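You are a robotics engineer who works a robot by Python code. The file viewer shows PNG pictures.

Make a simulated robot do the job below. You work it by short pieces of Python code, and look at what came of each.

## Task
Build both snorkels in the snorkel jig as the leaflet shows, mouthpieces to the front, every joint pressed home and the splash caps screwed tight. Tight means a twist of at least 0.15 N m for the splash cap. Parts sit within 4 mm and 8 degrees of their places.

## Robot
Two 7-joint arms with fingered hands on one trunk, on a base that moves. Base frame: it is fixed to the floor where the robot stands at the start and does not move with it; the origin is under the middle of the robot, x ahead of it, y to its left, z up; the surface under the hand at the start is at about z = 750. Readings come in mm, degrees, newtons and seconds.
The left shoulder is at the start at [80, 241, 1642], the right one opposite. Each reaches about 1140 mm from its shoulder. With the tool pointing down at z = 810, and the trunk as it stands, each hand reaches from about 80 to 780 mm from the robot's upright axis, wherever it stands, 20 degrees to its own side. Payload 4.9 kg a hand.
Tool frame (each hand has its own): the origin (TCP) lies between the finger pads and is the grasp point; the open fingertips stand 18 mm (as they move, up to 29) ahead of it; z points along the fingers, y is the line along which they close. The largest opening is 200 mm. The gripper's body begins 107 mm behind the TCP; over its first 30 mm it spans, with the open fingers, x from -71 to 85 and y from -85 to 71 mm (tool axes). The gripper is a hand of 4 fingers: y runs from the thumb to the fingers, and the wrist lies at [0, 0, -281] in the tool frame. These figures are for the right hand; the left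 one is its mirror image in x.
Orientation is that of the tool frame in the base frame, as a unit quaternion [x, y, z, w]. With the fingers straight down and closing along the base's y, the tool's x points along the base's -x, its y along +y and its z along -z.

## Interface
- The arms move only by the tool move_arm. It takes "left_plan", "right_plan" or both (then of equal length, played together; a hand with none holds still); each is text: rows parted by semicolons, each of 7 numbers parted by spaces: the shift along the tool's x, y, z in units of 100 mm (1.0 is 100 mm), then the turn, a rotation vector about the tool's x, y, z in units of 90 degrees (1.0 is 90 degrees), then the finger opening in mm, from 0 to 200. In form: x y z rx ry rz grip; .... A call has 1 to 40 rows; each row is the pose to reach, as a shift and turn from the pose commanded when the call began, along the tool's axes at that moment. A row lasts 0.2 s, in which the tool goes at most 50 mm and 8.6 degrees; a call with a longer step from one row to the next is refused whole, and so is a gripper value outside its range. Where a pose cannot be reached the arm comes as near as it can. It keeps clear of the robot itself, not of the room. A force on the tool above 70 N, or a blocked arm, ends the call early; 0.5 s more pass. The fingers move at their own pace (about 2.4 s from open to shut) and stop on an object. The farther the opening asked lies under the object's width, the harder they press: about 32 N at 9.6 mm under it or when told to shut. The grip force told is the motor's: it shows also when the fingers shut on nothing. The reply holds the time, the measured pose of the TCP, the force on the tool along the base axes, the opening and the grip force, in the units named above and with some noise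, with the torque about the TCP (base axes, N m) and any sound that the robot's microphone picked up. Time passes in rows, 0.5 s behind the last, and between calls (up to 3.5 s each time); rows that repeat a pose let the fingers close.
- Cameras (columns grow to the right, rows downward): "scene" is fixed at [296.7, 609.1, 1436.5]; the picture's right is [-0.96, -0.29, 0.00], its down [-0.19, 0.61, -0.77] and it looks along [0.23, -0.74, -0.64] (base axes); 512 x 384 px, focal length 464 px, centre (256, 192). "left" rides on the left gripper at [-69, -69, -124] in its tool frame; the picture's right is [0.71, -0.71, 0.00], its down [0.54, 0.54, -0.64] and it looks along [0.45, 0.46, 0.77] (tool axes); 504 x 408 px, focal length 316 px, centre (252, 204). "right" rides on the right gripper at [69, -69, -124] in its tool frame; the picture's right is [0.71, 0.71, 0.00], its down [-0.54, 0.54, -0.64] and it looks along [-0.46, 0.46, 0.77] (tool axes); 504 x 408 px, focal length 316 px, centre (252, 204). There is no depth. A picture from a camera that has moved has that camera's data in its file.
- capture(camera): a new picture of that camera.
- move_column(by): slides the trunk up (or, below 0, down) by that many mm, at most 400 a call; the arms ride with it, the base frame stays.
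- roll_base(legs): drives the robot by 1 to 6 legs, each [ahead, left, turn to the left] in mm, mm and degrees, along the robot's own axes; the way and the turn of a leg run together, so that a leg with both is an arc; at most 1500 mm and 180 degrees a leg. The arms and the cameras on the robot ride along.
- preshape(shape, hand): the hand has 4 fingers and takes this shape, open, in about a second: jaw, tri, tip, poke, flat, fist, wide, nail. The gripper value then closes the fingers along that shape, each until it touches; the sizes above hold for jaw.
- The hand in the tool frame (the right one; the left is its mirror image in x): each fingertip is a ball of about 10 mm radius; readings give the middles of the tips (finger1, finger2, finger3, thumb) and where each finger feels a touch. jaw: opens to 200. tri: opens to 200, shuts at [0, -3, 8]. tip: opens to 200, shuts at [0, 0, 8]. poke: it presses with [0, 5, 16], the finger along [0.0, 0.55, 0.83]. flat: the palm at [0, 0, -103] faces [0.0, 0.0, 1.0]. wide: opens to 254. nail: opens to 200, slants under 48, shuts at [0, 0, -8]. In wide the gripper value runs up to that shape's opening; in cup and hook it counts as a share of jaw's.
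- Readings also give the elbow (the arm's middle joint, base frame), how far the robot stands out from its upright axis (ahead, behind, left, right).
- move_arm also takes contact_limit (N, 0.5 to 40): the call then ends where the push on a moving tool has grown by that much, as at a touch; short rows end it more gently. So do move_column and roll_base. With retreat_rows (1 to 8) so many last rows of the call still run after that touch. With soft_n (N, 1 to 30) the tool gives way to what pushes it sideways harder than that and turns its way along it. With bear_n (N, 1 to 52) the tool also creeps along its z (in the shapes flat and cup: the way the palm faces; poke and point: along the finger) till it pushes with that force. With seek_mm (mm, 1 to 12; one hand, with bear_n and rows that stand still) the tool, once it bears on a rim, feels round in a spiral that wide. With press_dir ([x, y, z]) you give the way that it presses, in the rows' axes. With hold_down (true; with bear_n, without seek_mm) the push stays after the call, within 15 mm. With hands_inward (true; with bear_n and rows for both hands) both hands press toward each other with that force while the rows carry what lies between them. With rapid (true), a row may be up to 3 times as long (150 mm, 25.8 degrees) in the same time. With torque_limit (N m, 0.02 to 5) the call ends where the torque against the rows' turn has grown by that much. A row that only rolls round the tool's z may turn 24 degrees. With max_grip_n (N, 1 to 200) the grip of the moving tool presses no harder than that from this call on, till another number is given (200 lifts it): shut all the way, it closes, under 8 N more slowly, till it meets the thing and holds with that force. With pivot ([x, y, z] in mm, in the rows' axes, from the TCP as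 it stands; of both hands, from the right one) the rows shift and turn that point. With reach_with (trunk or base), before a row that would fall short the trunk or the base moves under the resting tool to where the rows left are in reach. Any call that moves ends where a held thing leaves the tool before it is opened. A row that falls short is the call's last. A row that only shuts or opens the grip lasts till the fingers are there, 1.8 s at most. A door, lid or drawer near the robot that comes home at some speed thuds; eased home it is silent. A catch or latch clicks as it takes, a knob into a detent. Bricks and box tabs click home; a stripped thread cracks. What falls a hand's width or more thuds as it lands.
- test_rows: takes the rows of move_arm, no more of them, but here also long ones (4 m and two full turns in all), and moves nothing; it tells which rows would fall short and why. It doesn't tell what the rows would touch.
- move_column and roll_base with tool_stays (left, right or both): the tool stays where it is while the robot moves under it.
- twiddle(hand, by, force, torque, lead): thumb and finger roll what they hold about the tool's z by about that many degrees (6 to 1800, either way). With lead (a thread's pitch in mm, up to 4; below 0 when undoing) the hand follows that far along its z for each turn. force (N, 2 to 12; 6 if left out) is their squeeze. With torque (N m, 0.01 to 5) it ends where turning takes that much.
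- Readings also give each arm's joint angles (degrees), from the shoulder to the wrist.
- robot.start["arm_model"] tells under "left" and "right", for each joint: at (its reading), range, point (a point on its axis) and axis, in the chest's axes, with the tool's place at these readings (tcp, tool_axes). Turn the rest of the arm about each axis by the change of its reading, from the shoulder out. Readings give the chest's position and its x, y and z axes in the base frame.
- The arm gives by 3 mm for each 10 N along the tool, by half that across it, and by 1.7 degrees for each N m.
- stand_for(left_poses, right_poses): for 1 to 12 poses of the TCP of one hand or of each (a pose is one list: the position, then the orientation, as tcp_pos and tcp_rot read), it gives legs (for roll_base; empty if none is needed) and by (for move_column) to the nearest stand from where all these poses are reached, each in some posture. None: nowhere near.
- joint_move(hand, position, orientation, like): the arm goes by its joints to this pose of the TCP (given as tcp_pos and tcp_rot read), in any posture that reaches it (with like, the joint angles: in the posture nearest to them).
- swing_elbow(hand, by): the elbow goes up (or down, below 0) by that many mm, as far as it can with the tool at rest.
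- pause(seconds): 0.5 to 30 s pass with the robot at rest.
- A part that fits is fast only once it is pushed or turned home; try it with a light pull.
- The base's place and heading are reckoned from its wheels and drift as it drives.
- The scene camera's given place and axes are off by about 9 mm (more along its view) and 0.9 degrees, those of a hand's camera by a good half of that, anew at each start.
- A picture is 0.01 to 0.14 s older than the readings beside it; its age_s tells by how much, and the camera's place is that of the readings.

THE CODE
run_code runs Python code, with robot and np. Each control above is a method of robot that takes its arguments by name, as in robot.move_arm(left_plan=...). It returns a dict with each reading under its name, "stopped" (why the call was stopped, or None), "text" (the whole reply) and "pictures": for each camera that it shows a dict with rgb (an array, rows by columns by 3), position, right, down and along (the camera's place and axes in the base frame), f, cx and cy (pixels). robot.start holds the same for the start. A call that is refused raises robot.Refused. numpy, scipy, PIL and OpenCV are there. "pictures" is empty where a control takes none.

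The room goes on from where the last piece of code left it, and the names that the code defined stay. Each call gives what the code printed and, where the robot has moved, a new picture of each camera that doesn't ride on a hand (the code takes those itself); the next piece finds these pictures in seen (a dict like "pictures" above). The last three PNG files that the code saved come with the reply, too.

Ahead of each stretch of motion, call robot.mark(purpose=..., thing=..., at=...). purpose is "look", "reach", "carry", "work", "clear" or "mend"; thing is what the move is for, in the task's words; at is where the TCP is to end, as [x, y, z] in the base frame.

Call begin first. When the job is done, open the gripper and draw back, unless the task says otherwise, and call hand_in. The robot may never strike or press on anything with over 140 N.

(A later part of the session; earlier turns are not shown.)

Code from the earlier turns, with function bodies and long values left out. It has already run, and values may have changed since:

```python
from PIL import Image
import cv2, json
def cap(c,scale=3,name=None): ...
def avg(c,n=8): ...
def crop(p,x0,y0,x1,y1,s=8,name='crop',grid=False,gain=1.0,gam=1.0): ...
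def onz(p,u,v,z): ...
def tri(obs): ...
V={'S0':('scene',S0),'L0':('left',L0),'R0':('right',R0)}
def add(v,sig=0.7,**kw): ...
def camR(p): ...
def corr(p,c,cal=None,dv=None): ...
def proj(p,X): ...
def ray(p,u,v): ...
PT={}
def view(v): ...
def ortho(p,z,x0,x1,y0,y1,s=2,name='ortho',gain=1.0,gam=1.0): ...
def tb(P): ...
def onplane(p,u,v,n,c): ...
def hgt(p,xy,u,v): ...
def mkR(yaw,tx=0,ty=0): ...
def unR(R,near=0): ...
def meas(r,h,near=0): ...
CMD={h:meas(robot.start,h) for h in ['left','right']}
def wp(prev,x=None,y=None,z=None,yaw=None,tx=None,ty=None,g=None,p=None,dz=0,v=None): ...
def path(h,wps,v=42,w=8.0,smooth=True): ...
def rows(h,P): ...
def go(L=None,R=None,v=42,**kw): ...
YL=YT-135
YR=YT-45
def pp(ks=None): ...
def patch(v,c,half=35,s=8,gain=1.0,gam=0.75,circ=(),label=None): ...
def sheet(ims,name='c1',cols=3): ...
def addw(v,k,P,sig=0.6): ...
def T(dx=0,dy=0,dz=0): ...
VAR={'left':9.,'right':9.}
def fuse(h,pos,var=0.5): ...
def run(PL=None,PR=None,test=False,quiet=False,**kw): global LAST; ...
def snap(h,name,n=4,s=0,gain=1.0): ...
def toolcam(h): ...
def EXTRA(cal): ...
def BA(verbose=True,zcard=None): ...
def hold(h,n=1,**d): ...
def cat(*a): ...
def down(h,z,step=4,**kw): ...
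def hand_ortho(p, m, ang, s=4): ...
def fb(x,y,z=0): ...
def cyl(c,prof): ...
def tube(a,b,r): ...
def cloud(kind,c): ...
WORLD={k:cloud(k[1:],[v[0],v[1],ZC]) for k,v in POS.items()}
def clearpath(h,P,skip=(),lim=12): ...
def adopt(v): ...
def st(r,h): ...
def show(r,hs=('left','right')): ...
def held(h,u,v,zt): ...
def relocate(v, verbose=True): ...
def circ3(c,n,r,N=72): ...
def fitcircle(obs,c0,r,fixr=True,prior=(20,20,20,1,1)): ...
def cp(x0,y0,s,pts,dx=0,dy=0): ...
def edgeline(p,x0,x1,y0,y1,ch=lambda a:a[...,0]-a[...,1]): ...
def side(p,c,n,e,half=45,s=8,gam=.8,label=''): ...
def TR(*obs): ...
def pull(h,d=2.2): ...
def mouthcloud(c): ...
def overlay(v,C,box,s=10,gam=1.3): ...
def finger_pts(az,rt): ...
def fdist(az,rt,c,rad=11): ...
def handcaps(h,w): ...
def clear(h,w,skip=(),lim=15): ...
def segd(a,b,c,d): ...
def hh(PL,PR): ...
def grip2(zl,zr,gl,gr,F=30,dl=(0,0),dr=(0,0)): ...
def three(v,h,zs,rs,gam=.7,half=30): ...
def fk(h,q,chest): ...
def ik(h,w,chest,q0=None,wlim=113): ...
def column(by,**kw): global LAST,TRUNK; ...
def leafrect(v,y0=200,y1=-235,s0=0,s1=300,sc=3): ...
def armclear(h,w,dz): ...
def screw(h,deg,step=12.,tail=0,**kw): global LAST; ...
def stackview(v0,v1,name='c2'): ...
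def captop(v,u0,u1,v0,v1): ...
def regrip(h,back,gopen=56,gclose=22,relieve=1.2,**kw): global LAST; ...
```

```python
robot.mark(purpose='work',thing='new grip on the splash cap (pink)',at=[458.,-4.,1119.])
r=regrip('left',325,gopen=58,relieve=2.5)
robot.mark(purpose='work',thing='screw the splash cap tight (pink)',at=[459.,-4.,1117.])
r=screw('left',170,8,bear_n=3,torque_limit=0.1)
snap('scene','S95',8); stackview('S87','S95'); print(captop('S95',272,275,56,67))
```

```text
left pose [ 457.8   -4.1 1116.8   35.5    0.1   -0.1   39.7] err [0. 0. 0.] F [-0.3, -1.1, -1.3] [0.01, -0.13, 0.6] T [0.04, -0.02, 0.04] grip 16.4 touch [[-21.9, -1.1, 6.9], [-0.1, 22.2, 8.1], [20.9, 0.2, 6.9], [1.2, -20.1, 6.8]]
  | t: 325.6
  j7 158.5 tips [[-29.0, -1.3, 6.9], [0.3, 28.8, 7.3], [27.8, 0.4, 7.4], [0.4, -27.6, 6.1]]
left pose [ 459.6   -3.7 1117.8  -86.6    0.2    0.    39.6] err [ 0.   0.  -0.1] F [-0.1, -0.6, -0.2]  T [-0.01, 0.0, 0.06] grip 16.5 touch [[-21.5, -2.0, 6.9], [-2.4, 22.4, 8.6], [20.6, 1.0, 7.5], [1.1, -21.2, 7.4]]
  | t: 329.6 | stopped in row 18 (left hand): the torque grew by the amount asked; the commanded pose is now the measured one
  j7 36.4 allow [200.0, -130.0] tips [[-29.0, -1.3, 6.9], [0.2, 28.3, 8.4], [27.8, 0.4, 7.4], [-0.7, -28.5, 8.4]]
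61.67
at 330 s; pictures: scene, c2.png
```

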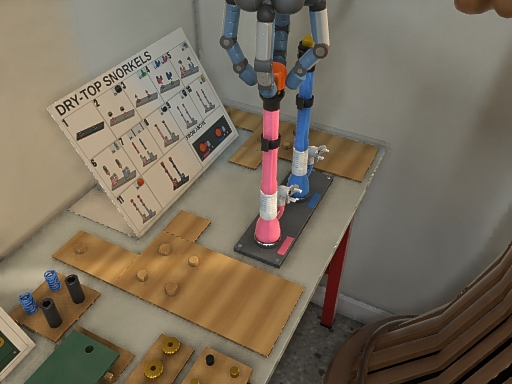

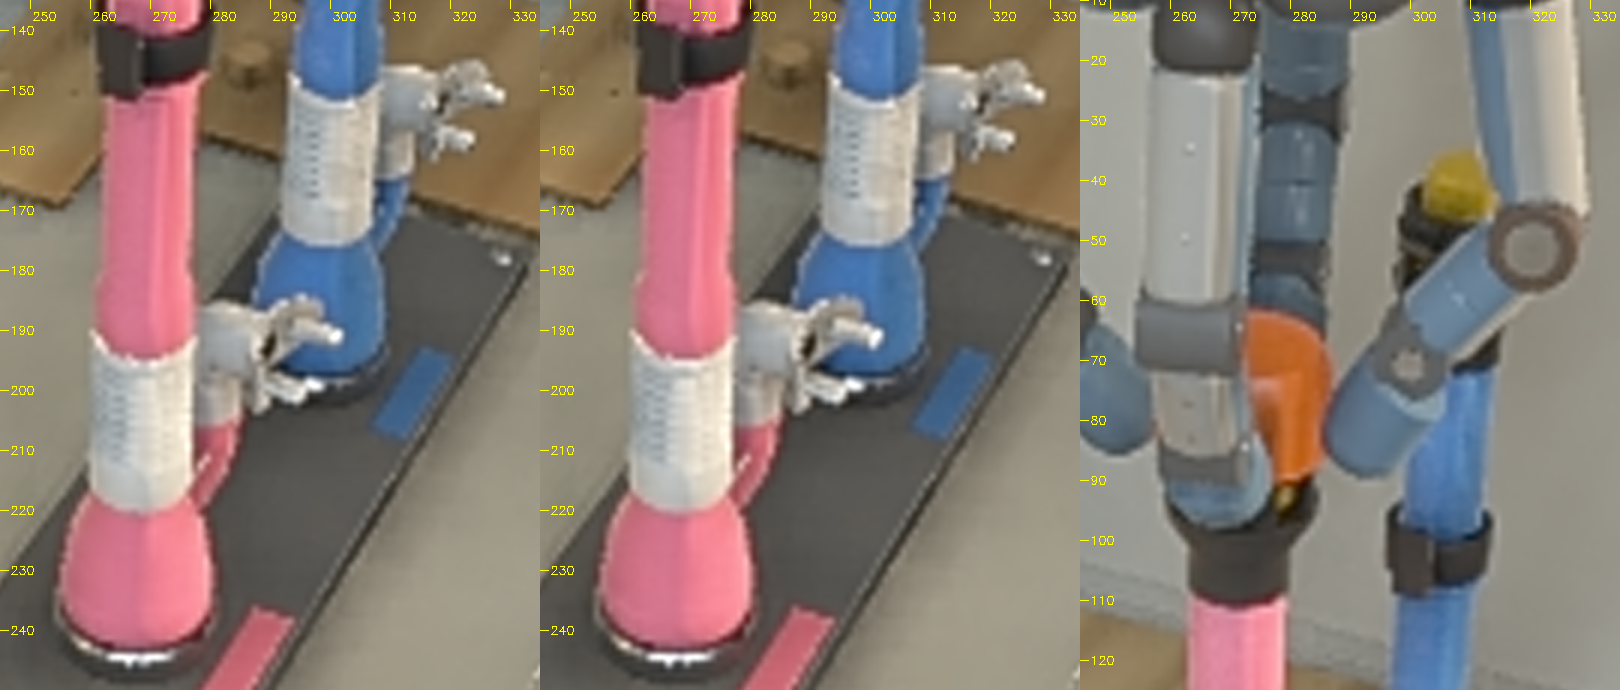

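```python
r=screw('left',9,1.5,tail=2,torque_limit=0.2)
print(r['text'])
snap('scene','S96',8); stackview('S87','S96')
```

```text
left pose [ 457.9   -4.8 1117.3  -94.4    0.1   -0.1   40.1] err [ 0.   0.  -0.3] F [1.2, 0.7, -0.9]  T [0.06, 0.06, 0.33] grip 15.8 touch [[-22.1, -1.3, 7.1], [-0.1, 21.7, 6.6], [21.6, 0.5, 6.2], [1.1, -21.3, 8.0]]
  | t: 332.3 | stopped in row 7 (left hand): the torque grew by the amount asked; the commanded pose is now the measured one
  j7 28.6 allow [200.0, -140.0] tips [[-28.2, -0.2, 7.1], [1.1, 27.9, 6.3], [27.6, -0.8, 6.3], [-0.7, -28.5, 8.4]]
t: 332.3
left_tcp_pos: [457.9, -4.8, 1117.3]
left_tcp_rot: [0.734, 0.68, 0.001, 0.0]
left_force: [1.2, 0.7, -0.9]
left_ft_torque: [0.06, 0.06, 0.33]
left_gripper_width: 40.1
left_grasp_force: 15.8
left_shape: jaw
left_fingertips: [[-28.2, -0.2, 7.1], [1.1, 27.9, 6.3], [27.6, -0.8, 6.3], [-0.7, -28.5, 8.4]]
left_touch: [[-22.1, -1.3, 7.1], [-0.1, 21.7, 6.6], [21.6, 0.5, 6.2], [1.1, -21.3, 8.0]]
left_joint angles: [-20.0, -0.6, -13.0, 105.3, -0.4, -104.5, 28.6]
left_elbow: [110.1, 220.8, 1334.9]
right_tcp_pos: [461.7, -326.6, 1151.2]
right_tcp_rot: [0.094, 0.996, 0.004, 0.001]
right_force: [-1.0, 0.1, 0.4]
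right_ft_torque: [-0.01, -0.01, 0.03]
right_gripper_width: 37.9
right_grasp_force: 16.0
right_shape: jaw
right_fingertips: [[27.9, -0.3, 8.0], [-0.9, 28.6, 7.7], [-28.3, 0.1, 7.1], [-0.2, -26.9, 8.2]]
right_touch: [[19.8, -0.6, 8.1], [-0.1, 21.8, 8.3], [-21.7, 0.4, 8.1], [0.3, -20.9, 8.1]]
right_joint angles: [-8.5, -7.7, 19.2, 117.0, 3.1, -109.6, -88.8]
right_elbow: [61.1, -257.5, 1332.0]
left joints allow a turn about the tool's z of: [200.0, -140.0]
trunk travel left (down, up): [-799.0, 41.0]
robot x, y, heading: [-1.8, 3.6, -0.0]
stands out: [543.0, 300.0, 340.0, 410.0]
chest position: [4.7, -1.9, 1780.4]
chest axes: [[1.0, 0.0, -0.0025], [0.0, 1.0, 0.0009], [0.0025, -0.0009, 1.0]]
stopped in row 7 (left hand): the torque grew by the amount asked; the commanded pose is now the measured one
at 332 s; pictures: scene, c2.png
```

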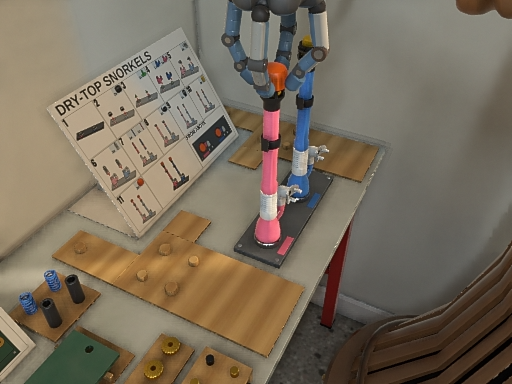

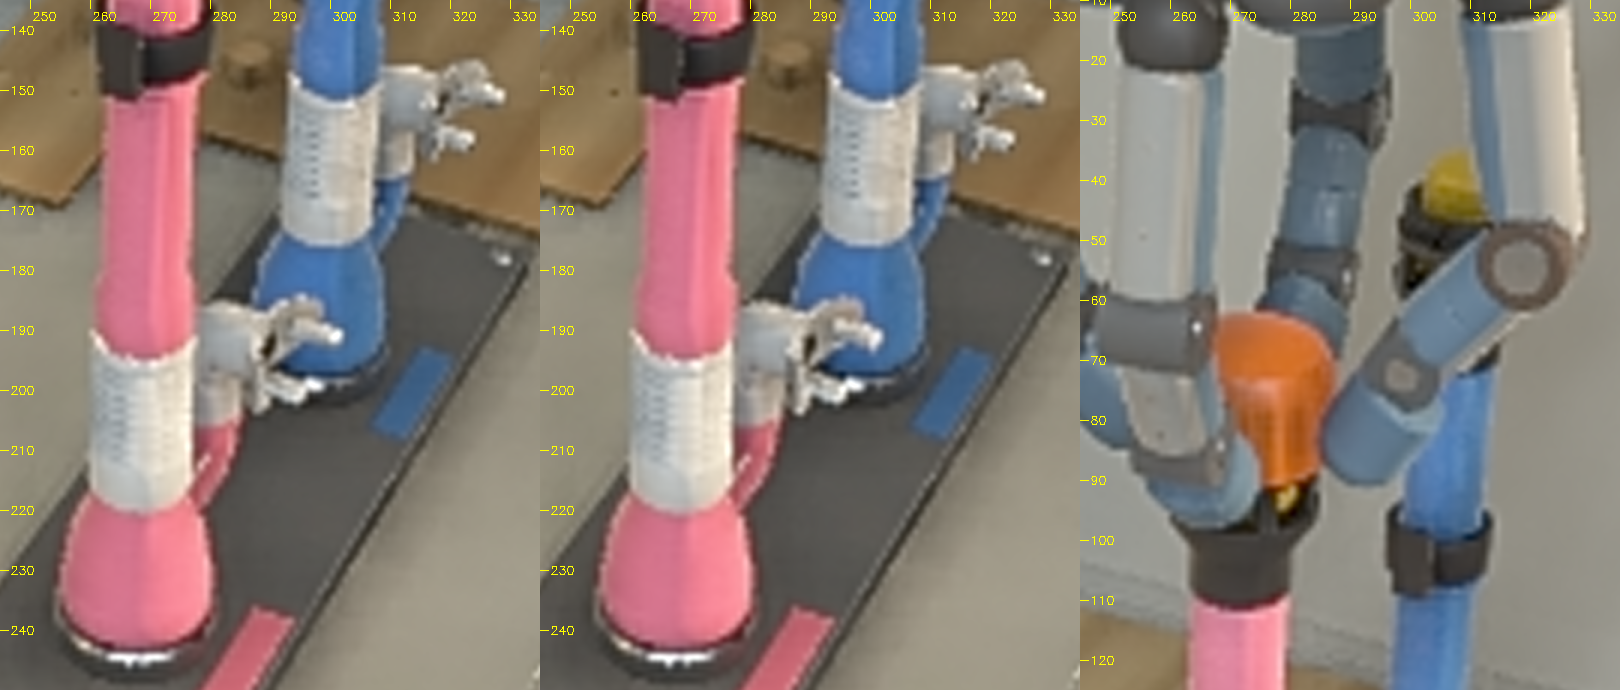

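```python
WORLD['pcap']=cyl(np.r_[PT['pring'][:2],1097.5],[(22,0),(22,23),(19,27),(0,27)])
robot.mark(purpose='clear',thing='splash cap on the pink snorkel',at=[458.,-4.5,1117.])
CMD['left'][4:6]=0
r=run(PL=hold('left',2,g=62)); 
tR=PT['bring']+T(-0.3,0)
PL=path('left',[dict(z=1162),dict(p=fb(520,170,1165),yaw=YL+35),dict(p=fb(600,270,1120),yaw=YL)],36)
PR=cat(hold('right',2),path('right',[dict(p=fb(490,-170,1152),yaw=YR+90),dict(x=tR[0],y=tR[1],z=1150,yaw=YR+142,tx=0,ty=0)],26))
print(len(PL),len(PR),hh(PL,PR),clearpath('left',PL,lim=30),clearpath('right',PR,lim=30))
t=run(PL,PR,test=True)
```

```text
left pose [ 455.5   -2.7 1113.6  -94.9   -0.    -0.2   61.5] err [-2.4  2.1 -4. ] F [0.3, -0.6, 0.0] [0.21, 0.18, 0.15] T [-0.04, -0.01, -0.02] grip 0.0 touch None
  | t: 334.7
11 17 164.8 {'pcage': 6.9, 'pfloat': 15.3, 'pcap': 4.8} {'bcage': 24.5, 'bfloat': 13.7}
17 rows: every row is in reach
at 335 s; pictures: scene
```

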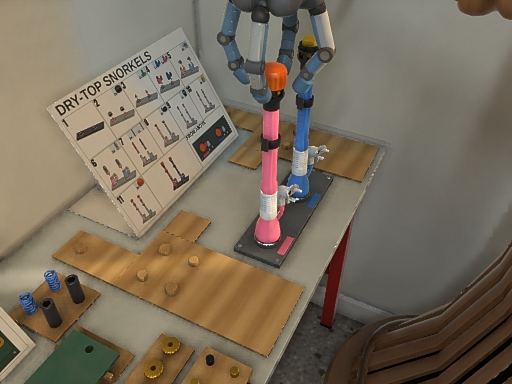

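```python
VAR['left']=5.; snap('left','L97'); print(CMD['left'])
PL=path('left',[dict(z=1166,x=459,y=-4),dict(p=fb(520,170,1168),yaw=YL+35),dict(p=fb(600,270,1120),yaw=YL)],30)
PR=cat(hold('right',1),path('right',[dict(p=fb(495,-180,1152),yaw=YR+90),dict(x=tR[0],y=tR[1],z=1150,yaw=YR+142,tx=0,ty=0)],26))
print(len(PL),len(PR),hh(PL,PR),clearpath('left',PL,lim=30),clearpath('right',PR,lim=30))
robot.mark(purpose='carry',thing='splash cap to the cage on the blue snorkel; left hand draws back',at=[float(tR[0]),float(tR[1]),1150.])
r=run(PL,PR); print(r['left_elbow'],r['right_elbow'],r['right_joint angles'],r["right joints allow a turn about the tool's z of"])
snap('right','R98',s=2);snap('scene','S98',10)
c=CMD['right'][:3]; pr=PT['bring']; print(tb(c),tb(pr))
ims=[patch('R98',np.r_[pr[:2],1105.7],30,8,circ=[14.8,17.5],gam=.45,label='cage top'),
     patch('R98',np.r_[pr[:2],c[2]+6.5],30,8,circ=[19,21.5],gam=.7,label='cap top'),
     patch('R98',np.r_[pr[:2],c[2]-21],30,8,circ=[21.5],gam=.7,label='cap bottom')]
sheet(ims,'c1',3)
p=view('S98'); o=crop(V['S98'][1],250,0,340,120,9,'c2',True,gam=.7)
for z in [1105.7,c[2]-21,c[2]+6.5]:
    uv=proj(p,np.r_[pr[:2],z]); cv2.circle(o,(int((uv[0]-250)*9),int((uv[1]-0)*9)),3,(0,255,0),-1)
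Image.fromarray(o).save('c2.png')
```

```text
[ 456.3   -2.1 1114.2  -94.4    0.     0.    62. ]
13 16 157.7 {'pcage': 6.3, 'pfloat': 14.8, 'pcap': 4.3} {'bcage': 24.5, 'bfloat': 13.7}
left pose [ 641.5  152.6 1122.1 -146.     0.1   -0.2   61.5] err [ 2.2 -3.   2.1] F [-0.3, 0.1, -0.1]  T [-0.03, 0.02, 0.01] grip 0.1 touch None
right pose [ 432.4 -149.2 1150.    86.2    0.6   -0.3   38. ] err [1.3 2.  0. ] F [-1.1, -0.4, 0.1]  T [0.0, 0.02, -0.01] grip 16.4 touch [[21.1, 0.1, 6.4], [0.6, 21.6, 7.9], [-22.2, 0.3, 7.8], [0.7, -21.0, 7.2]]
  | t: 338.6
[228.8, 228.5, 1359.1] [42.4, -268.7, 1335.0] [-28.0, -11.3, 11.6, 120.5, 2.8, -108.8, -158.6] [340.0, -10.0]
[ 451.8  -68.9 1150.3] [451.8 -69.7 772.2]
at 339 s; pictures: scene, R98.png, c1.png, c2.png
```

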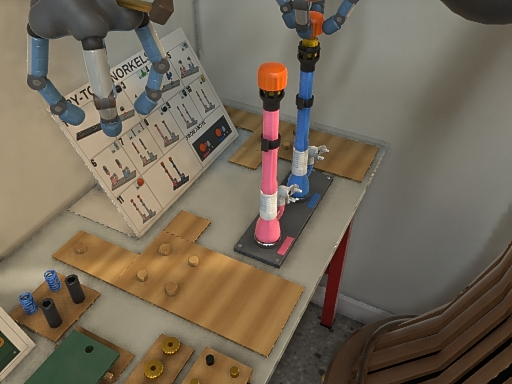

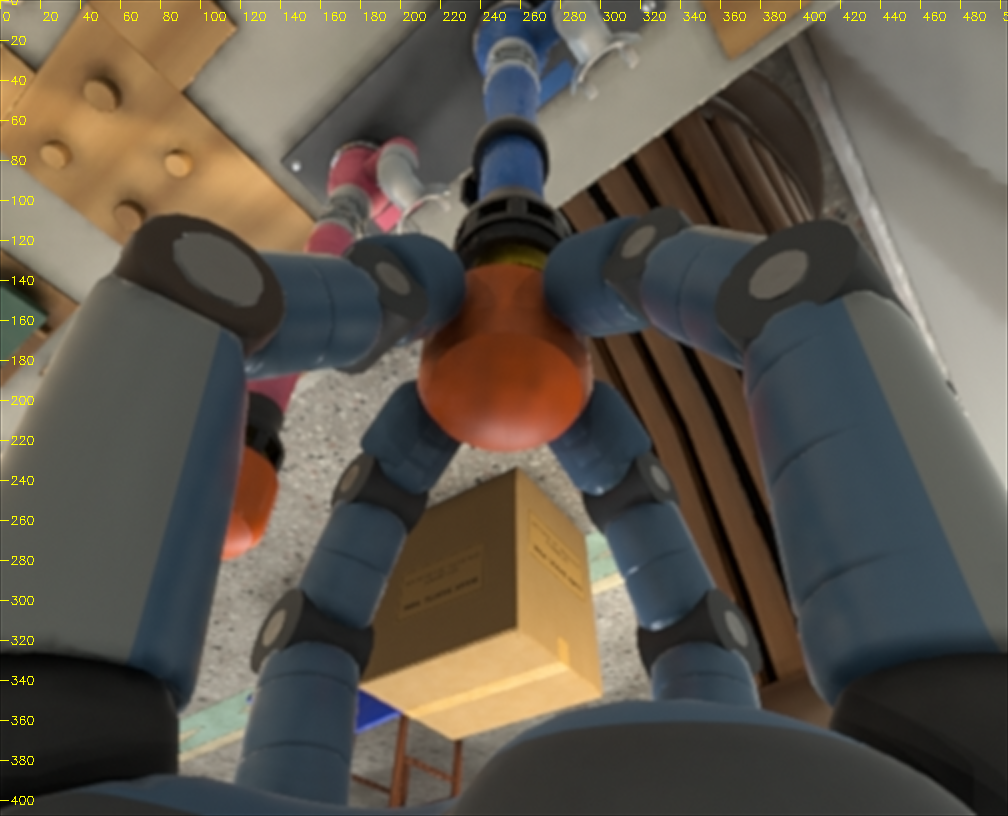

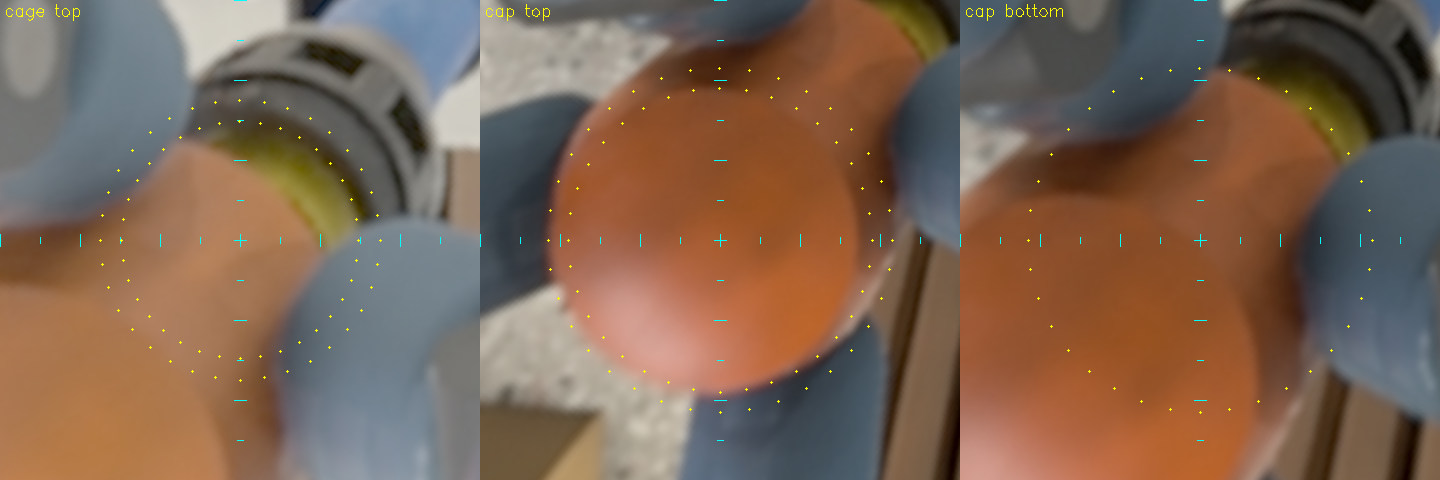

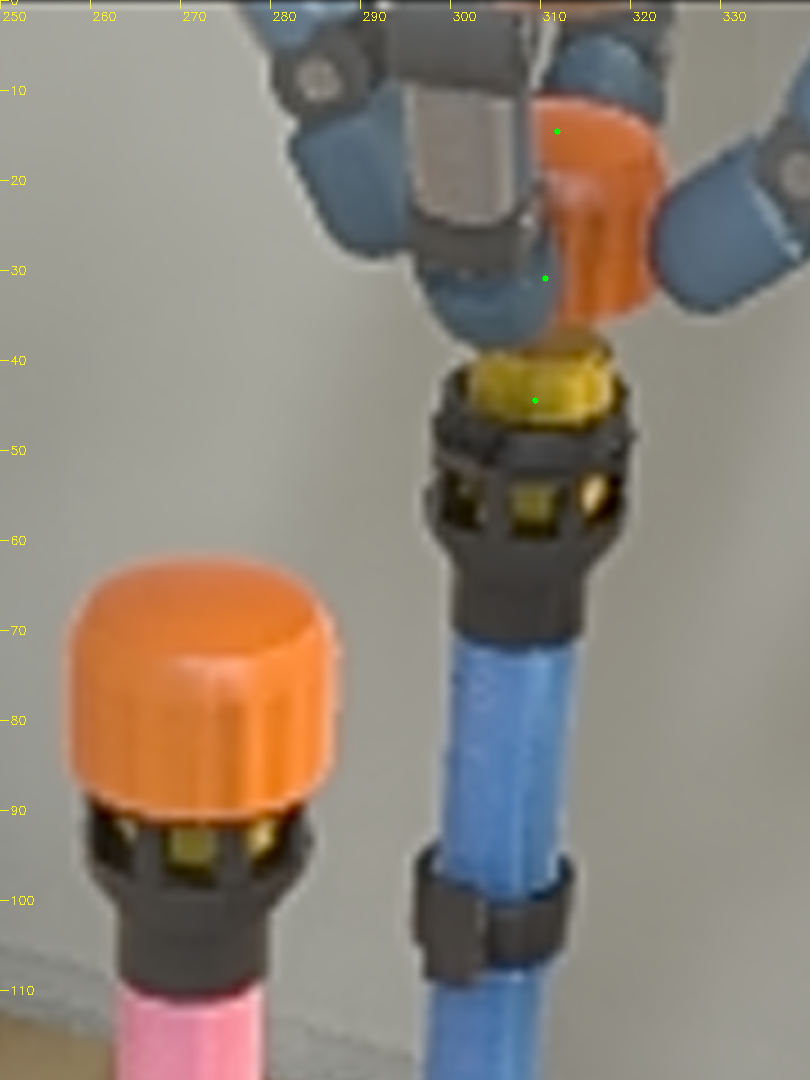

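```python
tgt=CMD['right'][:3]+T(0.3,-1.9)
robot.mark(purpose='carry',thing='splash cap onto the thread (blue)',at=[float(tgt[0]),float(tgt[1]),1124.5])
zs=[1145.5,1141,1136,1132,1129,1126.5,1124,1122,1120,1118]
P=np.array([wp(CMD['right'],x=tgt[0],y=tgt[1],z=z,tx=-0.5,ty=0.3) for z in zs])
r=run(PR=P,contact_limit=4); print(r['stopped'],CMD['right'])
snap('right','R99',s=2);snap('scene','S99',8); crop(V['S99'][1],280,5,340,85,12,'c2',True,gam=.7); print(captop('S99',312,315,21,33))
```

```text
right pose [ 433.1 -151.6 1126.8   86.    -0.2    0.2   38. ] err [1.6 0.8 8.8] F [-0.4, -1.6, 0.9]  T [0.01, 0.0, 0.03] grip 16.2 touch [[20.7, 0.0, 7.7], [0.5, 22.4, 7.8], [-21.8, 0.1, 8.4], [-0.1, -21.0, 7.9]]
  | t: 340.8 | stopped in row 8 (right hand): the force on the tool changed by as much as was asked; the commanded pose now lies on the row's line, as far along as the tool got
stopped in row 8 (right hand): the force on the tool changed by as much as was asked; the commanded pose now lies on the row's line, as far along as the tool got [ 433.1 -151.6 1126.8   86.5   -0.5    0.3   22. ]
25.48
at 341 s; pictures: scene, R99.png, c2.png
```

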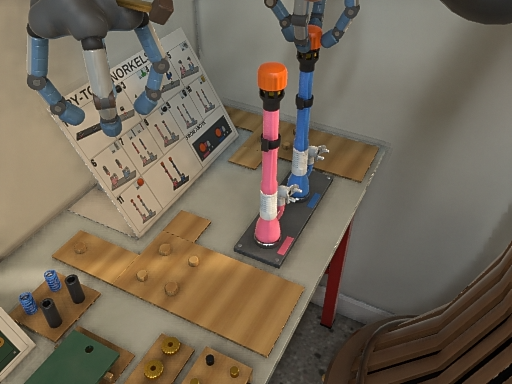

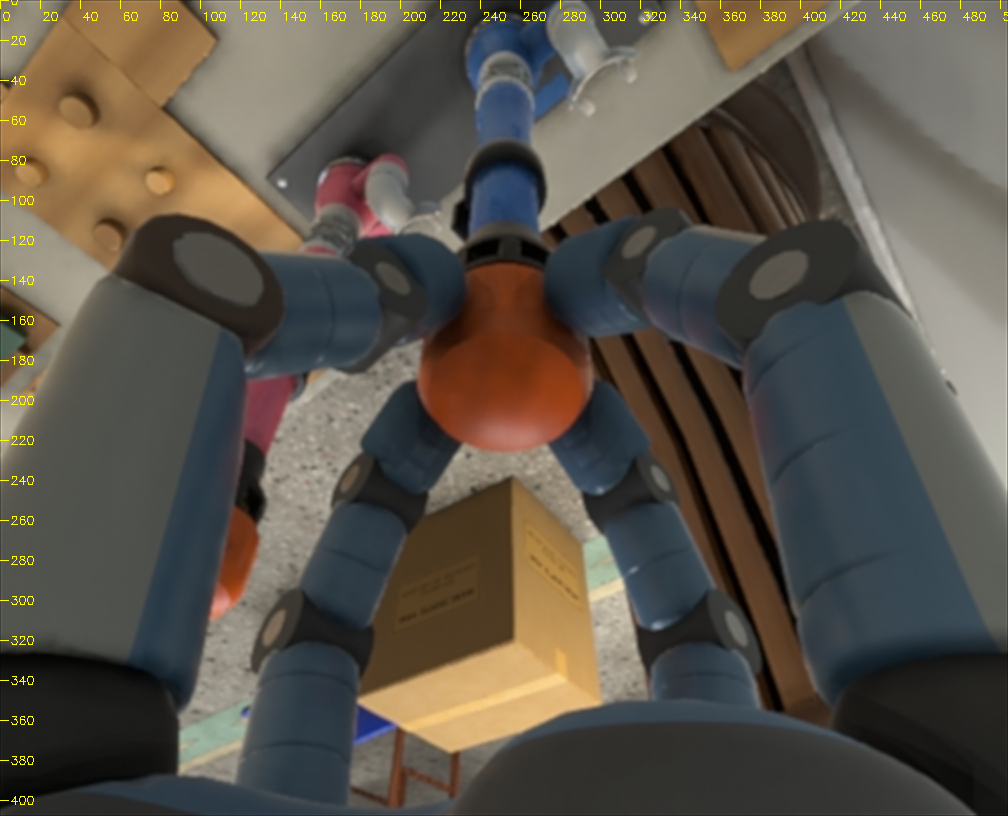

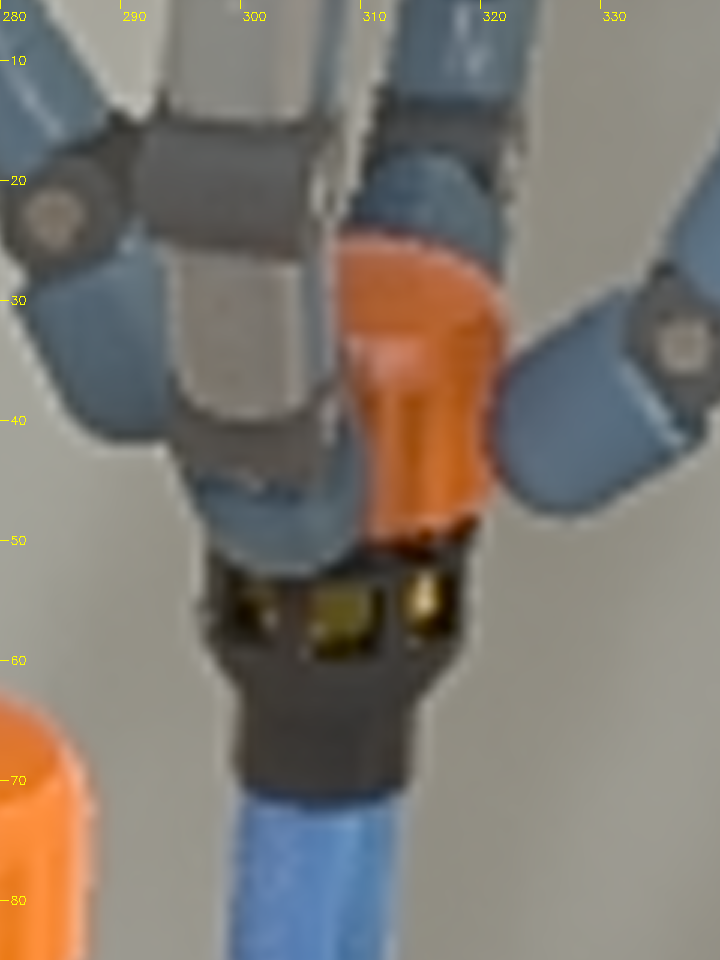

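```python
robot.mark(purpose='work',thing='screw the splash cap on (blue)',at=[432.,-151.5,1123.])
r=screw('right',322,16,bear_n=4,torque_limit=0.12)
snap('scene','S100',8); stackview('S98','S100'); print(captop('S100',311,314,21,33))
```

```text
right pose [ 432.8 -151.2 1124.3 -235.8    0.1    0.2   37.8] err [0.  0.  1.7] F [-1.2, -0.4, 5.6]  T [-0.02, -0.04, 0.04] grip 15.9 touch [[21.5, -0.2, 7.0], [-0.3, 21.5, 6.7], [-22.1, -0.5, 8.4], [0.0, -20.5, 8.2]]
  | t: 345.9
  j7 154.0 allow [20.0, -340.0] tips [[28.3, -0.7, 6.7], [-0.3, 27.2, 6.5], [-28.3, 0.1, 7.1], [-0.2, -26.9, 8.2]]
26.65
at 346 s; pictures: scene, c2.png
```

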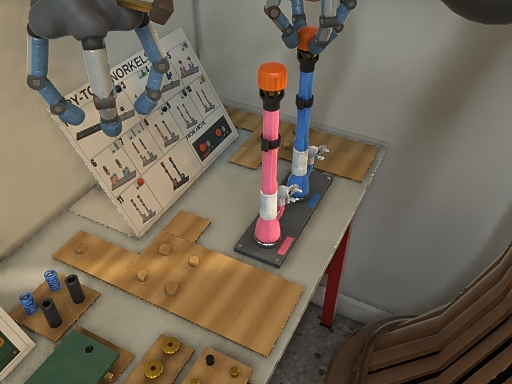

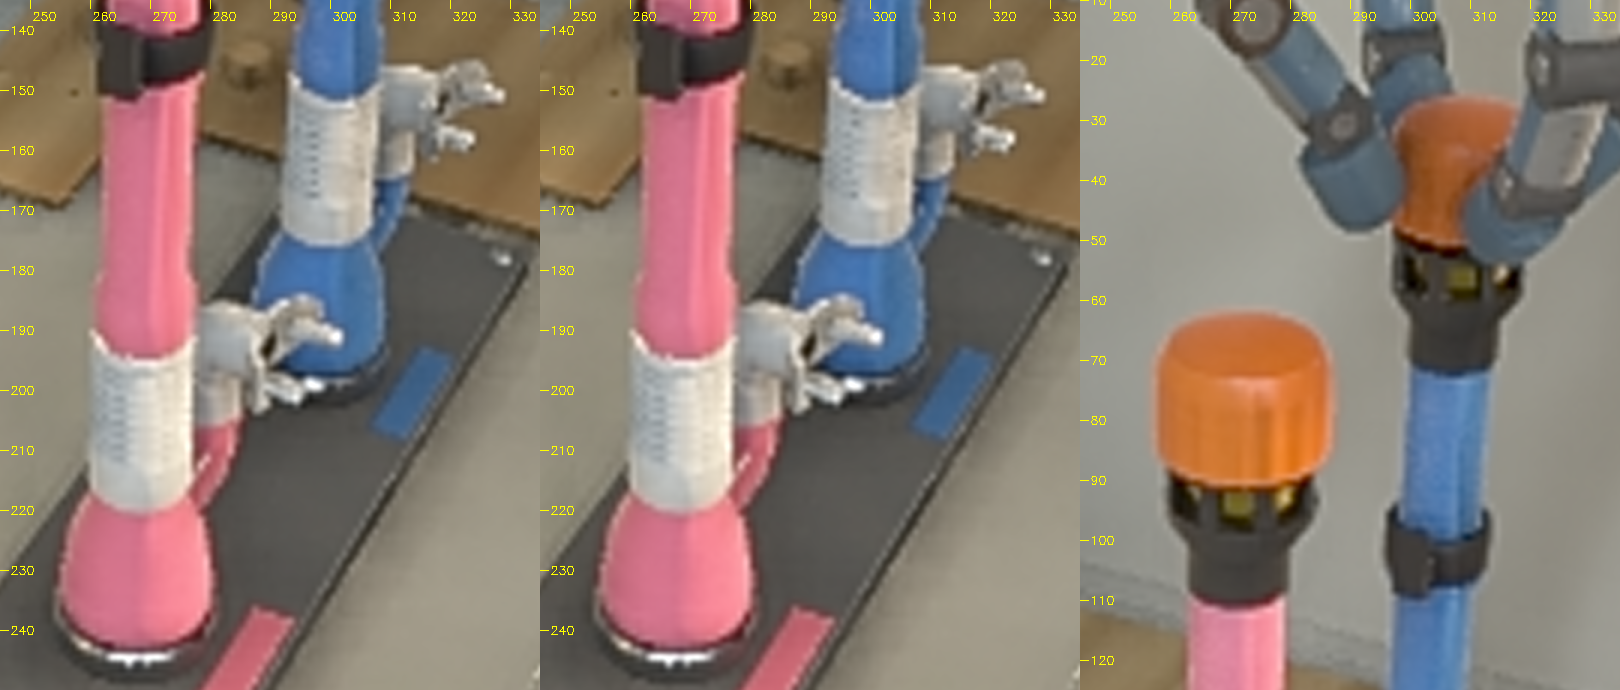

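```python
robot.mark(purpose='work',thing='new grip on the splash cap (blue)',at=[432.,-151.5,1124.])
r=regrip('right',305,gopen=58,relieve=2.5)
robot.mark(purpose='work',thing='screw the splash cap on (blue)',at=[432.,-151.5,1121.])
r=screw('right',305,16,bear_n=3,torque_limit=0.12)
snap('scene','S101',8); stackview('S98','S101'); print(captop('S101',311,314,22,34))
```

```text
right pose [ 432.5 -151.6 1124.3   69.4   -0.1    0.3   40.5] err [0. 0. 0.] F [-0.6, -0.4, -0.7] [0.19, -0.11, 0.34] T [-0.04, 0.01, -0.04] grip 16.2 touch [[22.1, -0.7, 7.2], [1.4, 21.9, 7.7], [-21.2, 0.2, 6.9], [-1.1, -20.8, 6.0]]
  | t: 352.4
  j7 -142.5 tips [[28.7, -0.1, 6.9], [0.5, 29.4, 7.6], [-28.2, 0.4, 7.3], [0.3, -27.6, 7.0]]
right pose [ 432.9 -151.5 1121.4 -235.9   -0.1    0.2   41.1] err [0.  0.  0.5] F [0.0, 0.9, 1.6]  T [0.05, -0.01, 0.03] grip 16.2 touch [[22.6, -1.4, 7.1], [1.0, 22.2, 7.3], [-20.6, 0.6, 6.6], [0.6, -20.1, 7.1]]
  | t: 357.2
  j7 153.9 allow [20.0, -340.0] tips [[29.1, -0.7, 7.2], [1.4, 27.6, 7.0], [-28.2, 0.4, 7.3], [0.3, -27.6, 7.0]]
27.43
at 357 s; pictures: scene, c2.png
```

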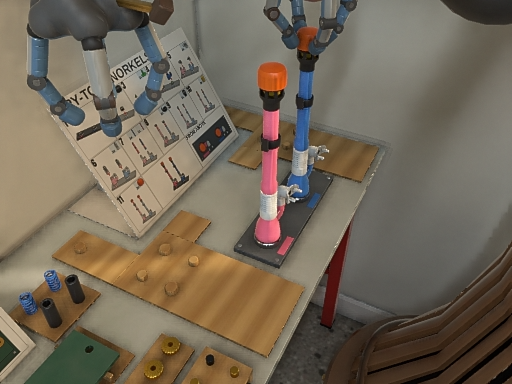

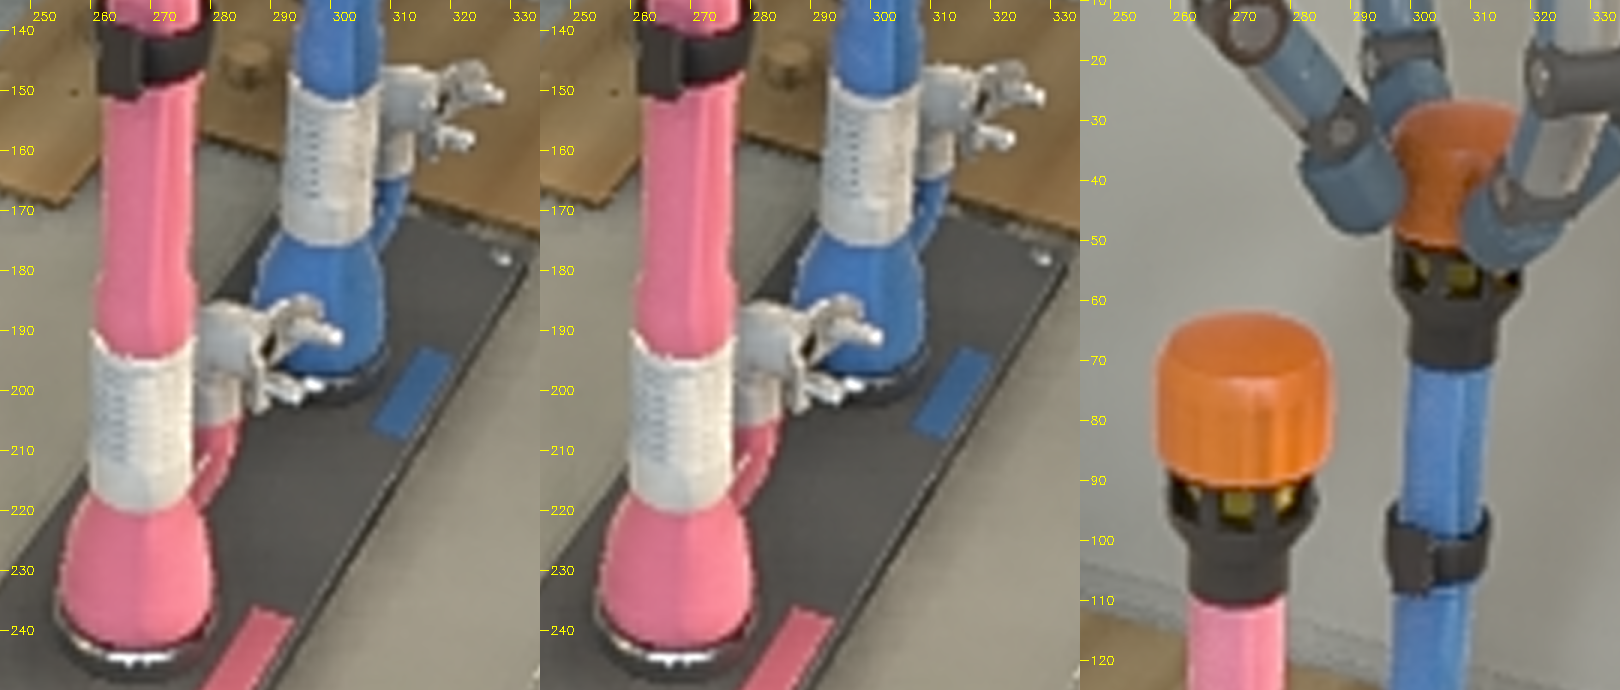

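```python
robot.mark(purpose='work',thing='new grip on the splash cap (blue)',at=[432.,-151.5,1122.])
r=regrip('right',305,gopen=58,relieve=1.8)
robot.mark(purpose='work',thing='screw the splash cap on (blue)',at=[432.,-151.5,1119.])
r=screw('right',305,11,bear_n=3,torque_limit=0.1)
snap('scene','S102',8); stackview('S98','S102'); print(captop('S102',311,314,23,35))
```

```text
right pose [ 431.2 -152.6 1121.9   69.2   -0.4    0.4   42.2] err [0. 0. 0.] F [0.2, 0.1, 0.9] [-0.03, 0.04, 0.73] T [0.01, -0.06, -0.01] grip 15.5 touch [[22.2, -0.4, 6.8], [1.2, 22.2, 7.4], [-20.7, 0.2, 7.6], [-1.3, -21.1, 7.2]]
  | t: 362.9
  j7 -142.4 tips [[28.1, 0.4, 6.9], [0.1, 29.4, 6.5], [-28.9, -1.2, 6.8], [0.3, -27.6, 7.0]]
right pose [ 431.8 -151.4 1119.3 -235.9   -0.2    0.4   42.5] err [0.  0.  0.4] F [0.9, -0.7, 1.2]  T [0.03, -0.04, 0.03] grip 15.8 touch [[20.3, -0.7, 6.5], [0.9, 21.9, 6.9], [-21.1, -0.2, 7.2], [-1.2, -21.2, 7.2]]
  | t: 369.0
  j7 153.8 allow [20.0, -340.0] tips [[28.1, 0.4, 6.9], [0.1, 29.4, 6.5], [-28.9, -1.2, 6.8], [0.3, -27.6, 7.0]]
28.27
at 369 s; pictures: scene, c2.png
```

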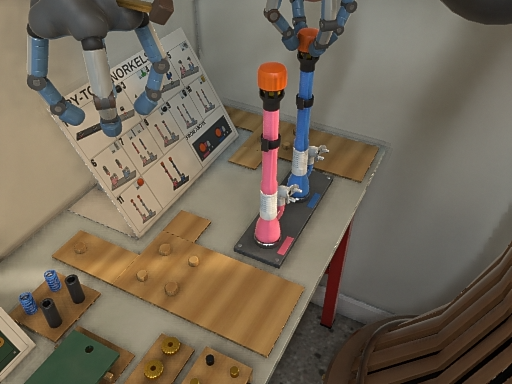

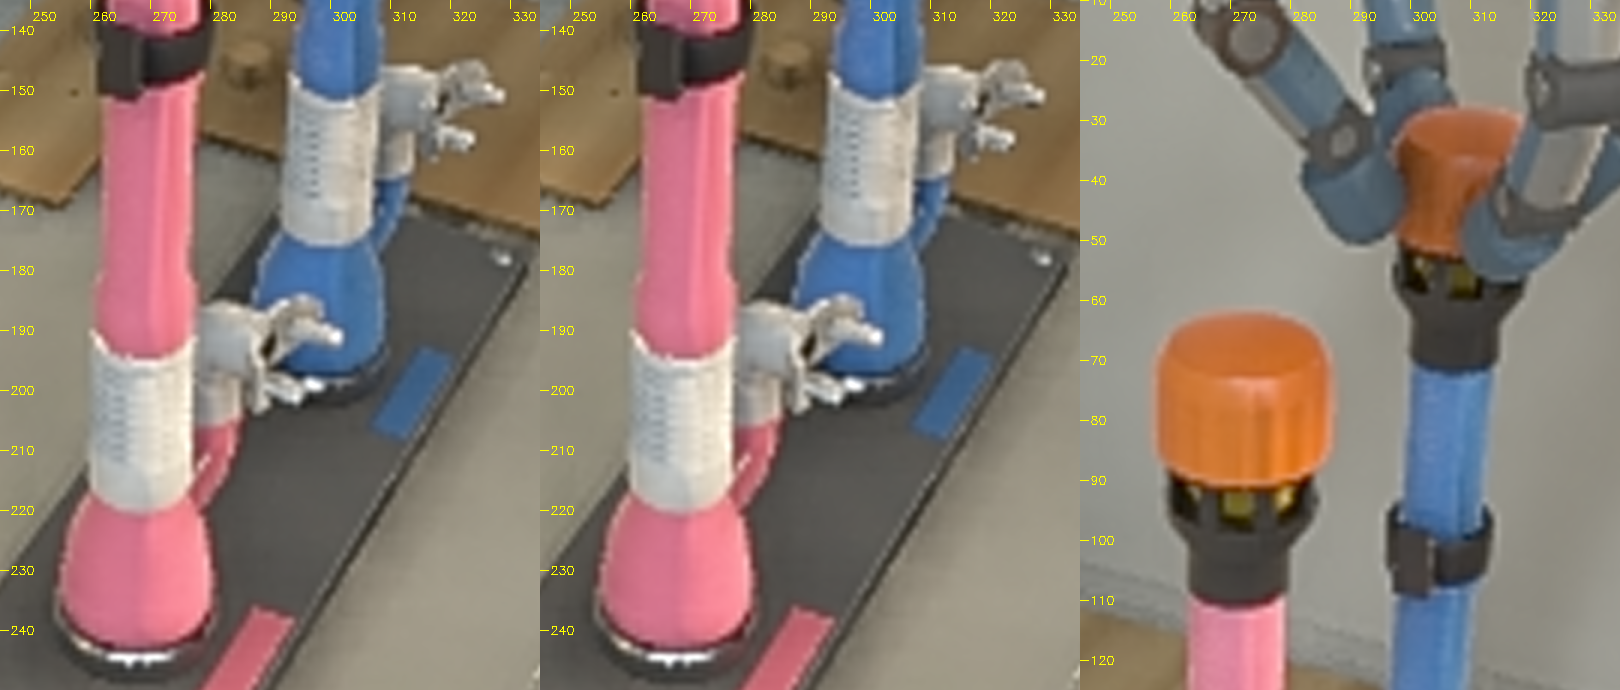

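```python
robot.mark(purpose='work',thing='new grip on the splash cap (blue)',at=[432.,-151.5,1120.])
r=regrip('right',270,gopen=58,relieve=1.6)
robot.mark(purpose='work',thing='screw the splash cap tight (blue)',at=[432.,-151.5,1118.])
r=screw('right',270,8,bear_n=3,torque_limit=0.1)
snap('scene','S103',8); stackview('S98','S103'); print(captop('S103',311,314,23,35))
```

```text
right pose [ 431.8 -151.2 1119.5   34.    -0.1    0.3   38.4] err [0. 0. 0.] F [-0.4, -0.3, -0.4] [-0.13, -0.09, 0.43] T [0.02, 0.01, -0.05] grip 15.8 touch [[22.5, -2.0, 9.4], [1.2, 22.5, 8.4], [-21.1, 0.7, 8.5], [-0.9, -20.8, 7.0]]
  | t: 374.2
  j7 -108.2 tips [[28.9, 0.7, 9.0], [-0.6, 29.6, 8.9], [-28.3, -0.7, 8.2], [0.3, -27.6, 7.0]]
right pose [ 432.1 -150.9 1116.9 -108.6   -0.     0.3   39.7] err [0.  0.  0.6] F [0.1, 0.0, 1.9]  T [0.07, 0.05, -0.02] grip 15.9 touch [[22.3, -0.6, 8.0], [0.4, 22.3, 7.2], [-21.4, -0.1, 7.5], [-0.9, -20.5, 7.1]]
  | t: 378.6 | stopped in row 20 (right hand): the torque grew by the amount asked; the commanded pose is now the measured one
  j7 30.4 allow [150.0, -210.0] tips [[27.8, 0.3, 6.8], [0.3, 29.3, 7.5], [-27.3, -1.1, 6.8], [-0.2, -27.4, 7.3]]
28.73
at 379 s; pictures: scene, c2.png
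```

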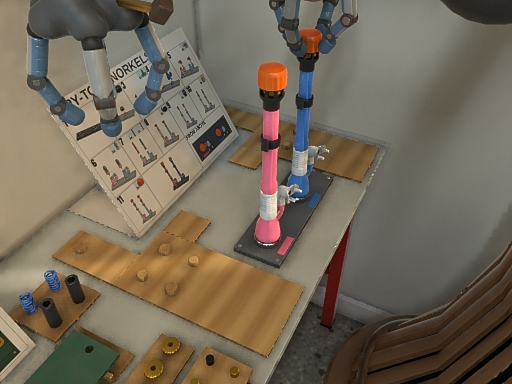

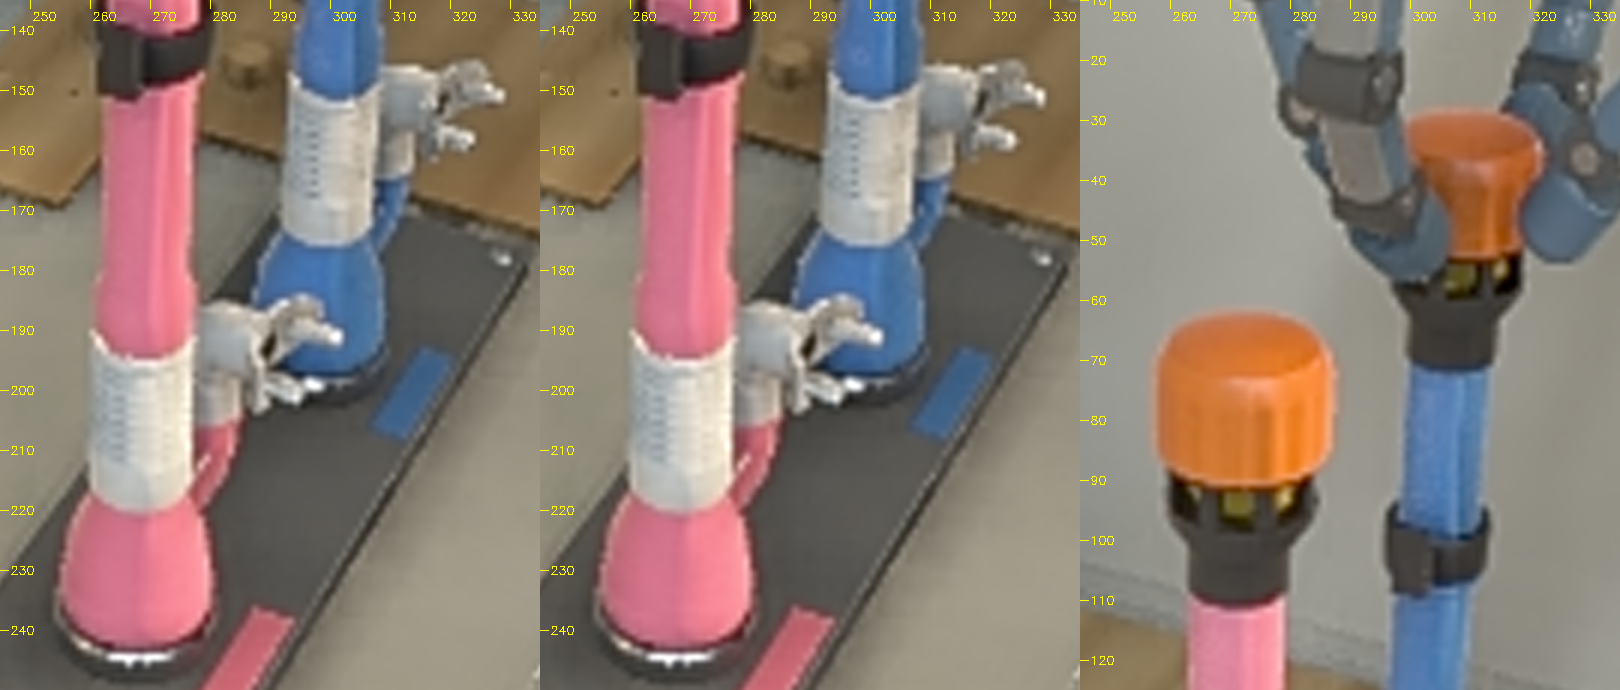

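```python
r=screw('right',12,1.3,tail=2,torque_limit=0.22)
snap('scene','S104',8); stackview('S98','S104')
```

```text
right pose [ 431.3 -150.2 1118.5 -112.3   -0.2    0.3   39.8] err [0.  0.  0.2] F [-0.3, -0.6, 0.5]  T [0.03, 0.0, 0.21] grip 16.0 touch [[22.0, -0.9, 7.5], [2.1, 22.3, 7.2], [-21.2, -0.4, 6.6], [0.0, -20.7, 6.7]]
  | t: 380.3 | stopped in row 5 (right hand): the torque grew by the amount asked; the commanded pose is now the measured one
  j7 34.1 allow [140.0, -210.0] tips [[28.9, -0.9, 8.5], [0.9, 29.0, 6.7], [-28.2, 0.4, 6.7], [-0.2, -27.4, 7.3]]
at 380 s; pictures: scene, c2.png
```

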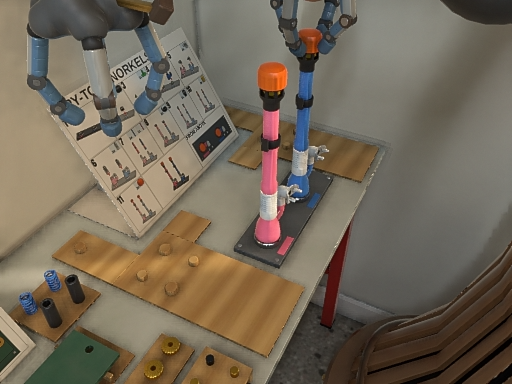

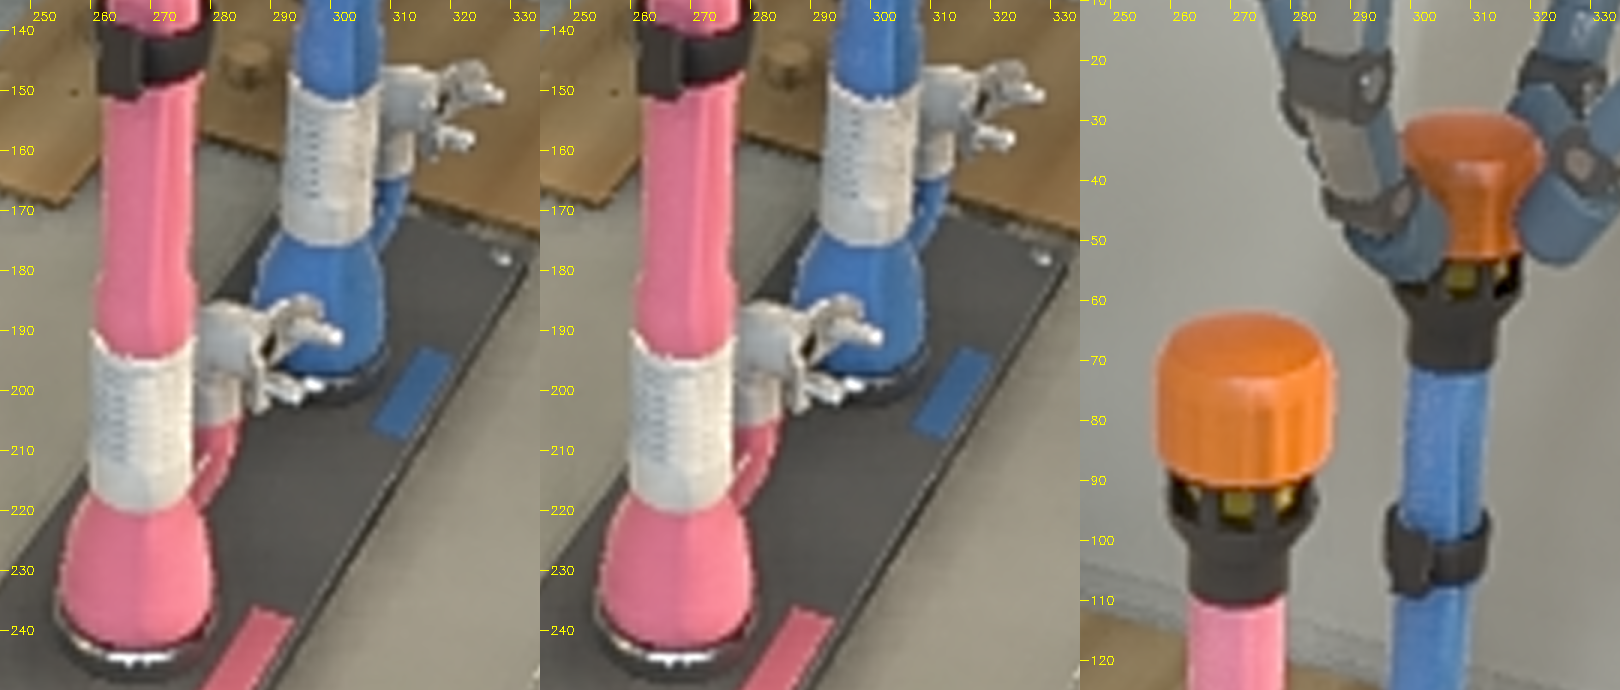

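```python
r=screw('right',1.5,0.75,tail=2)
snap('scene','S105',8); stackview('S98','S105')
```

```text
right pose [ 431.5 -150.7 1118.5 -113.8   -0.5    0.2   39.3] err [0.  0.  0.4] F [-0.3, 0.3, 1.3] [-0.94, -0.07, 1.64] T [0.04, 0.03, 0.22] grip 15.8 touch [[21.7, -1.9, 7.2], [0.3, 21.6, 7.1], [-20.5, 0.2, 8.2], [0.1, -21.0, 6.7]]
  | t: 381.2
  j7 35.6 allow [140.0, -210.0] tips [[28.9, -0.9, 8.5], [0.9, 29.0, 6.7], [-28.5, -0.1, 8.3], [-0.2, -27.4, 7.3]]
at 381 s; pictures: scene, c2.png
```

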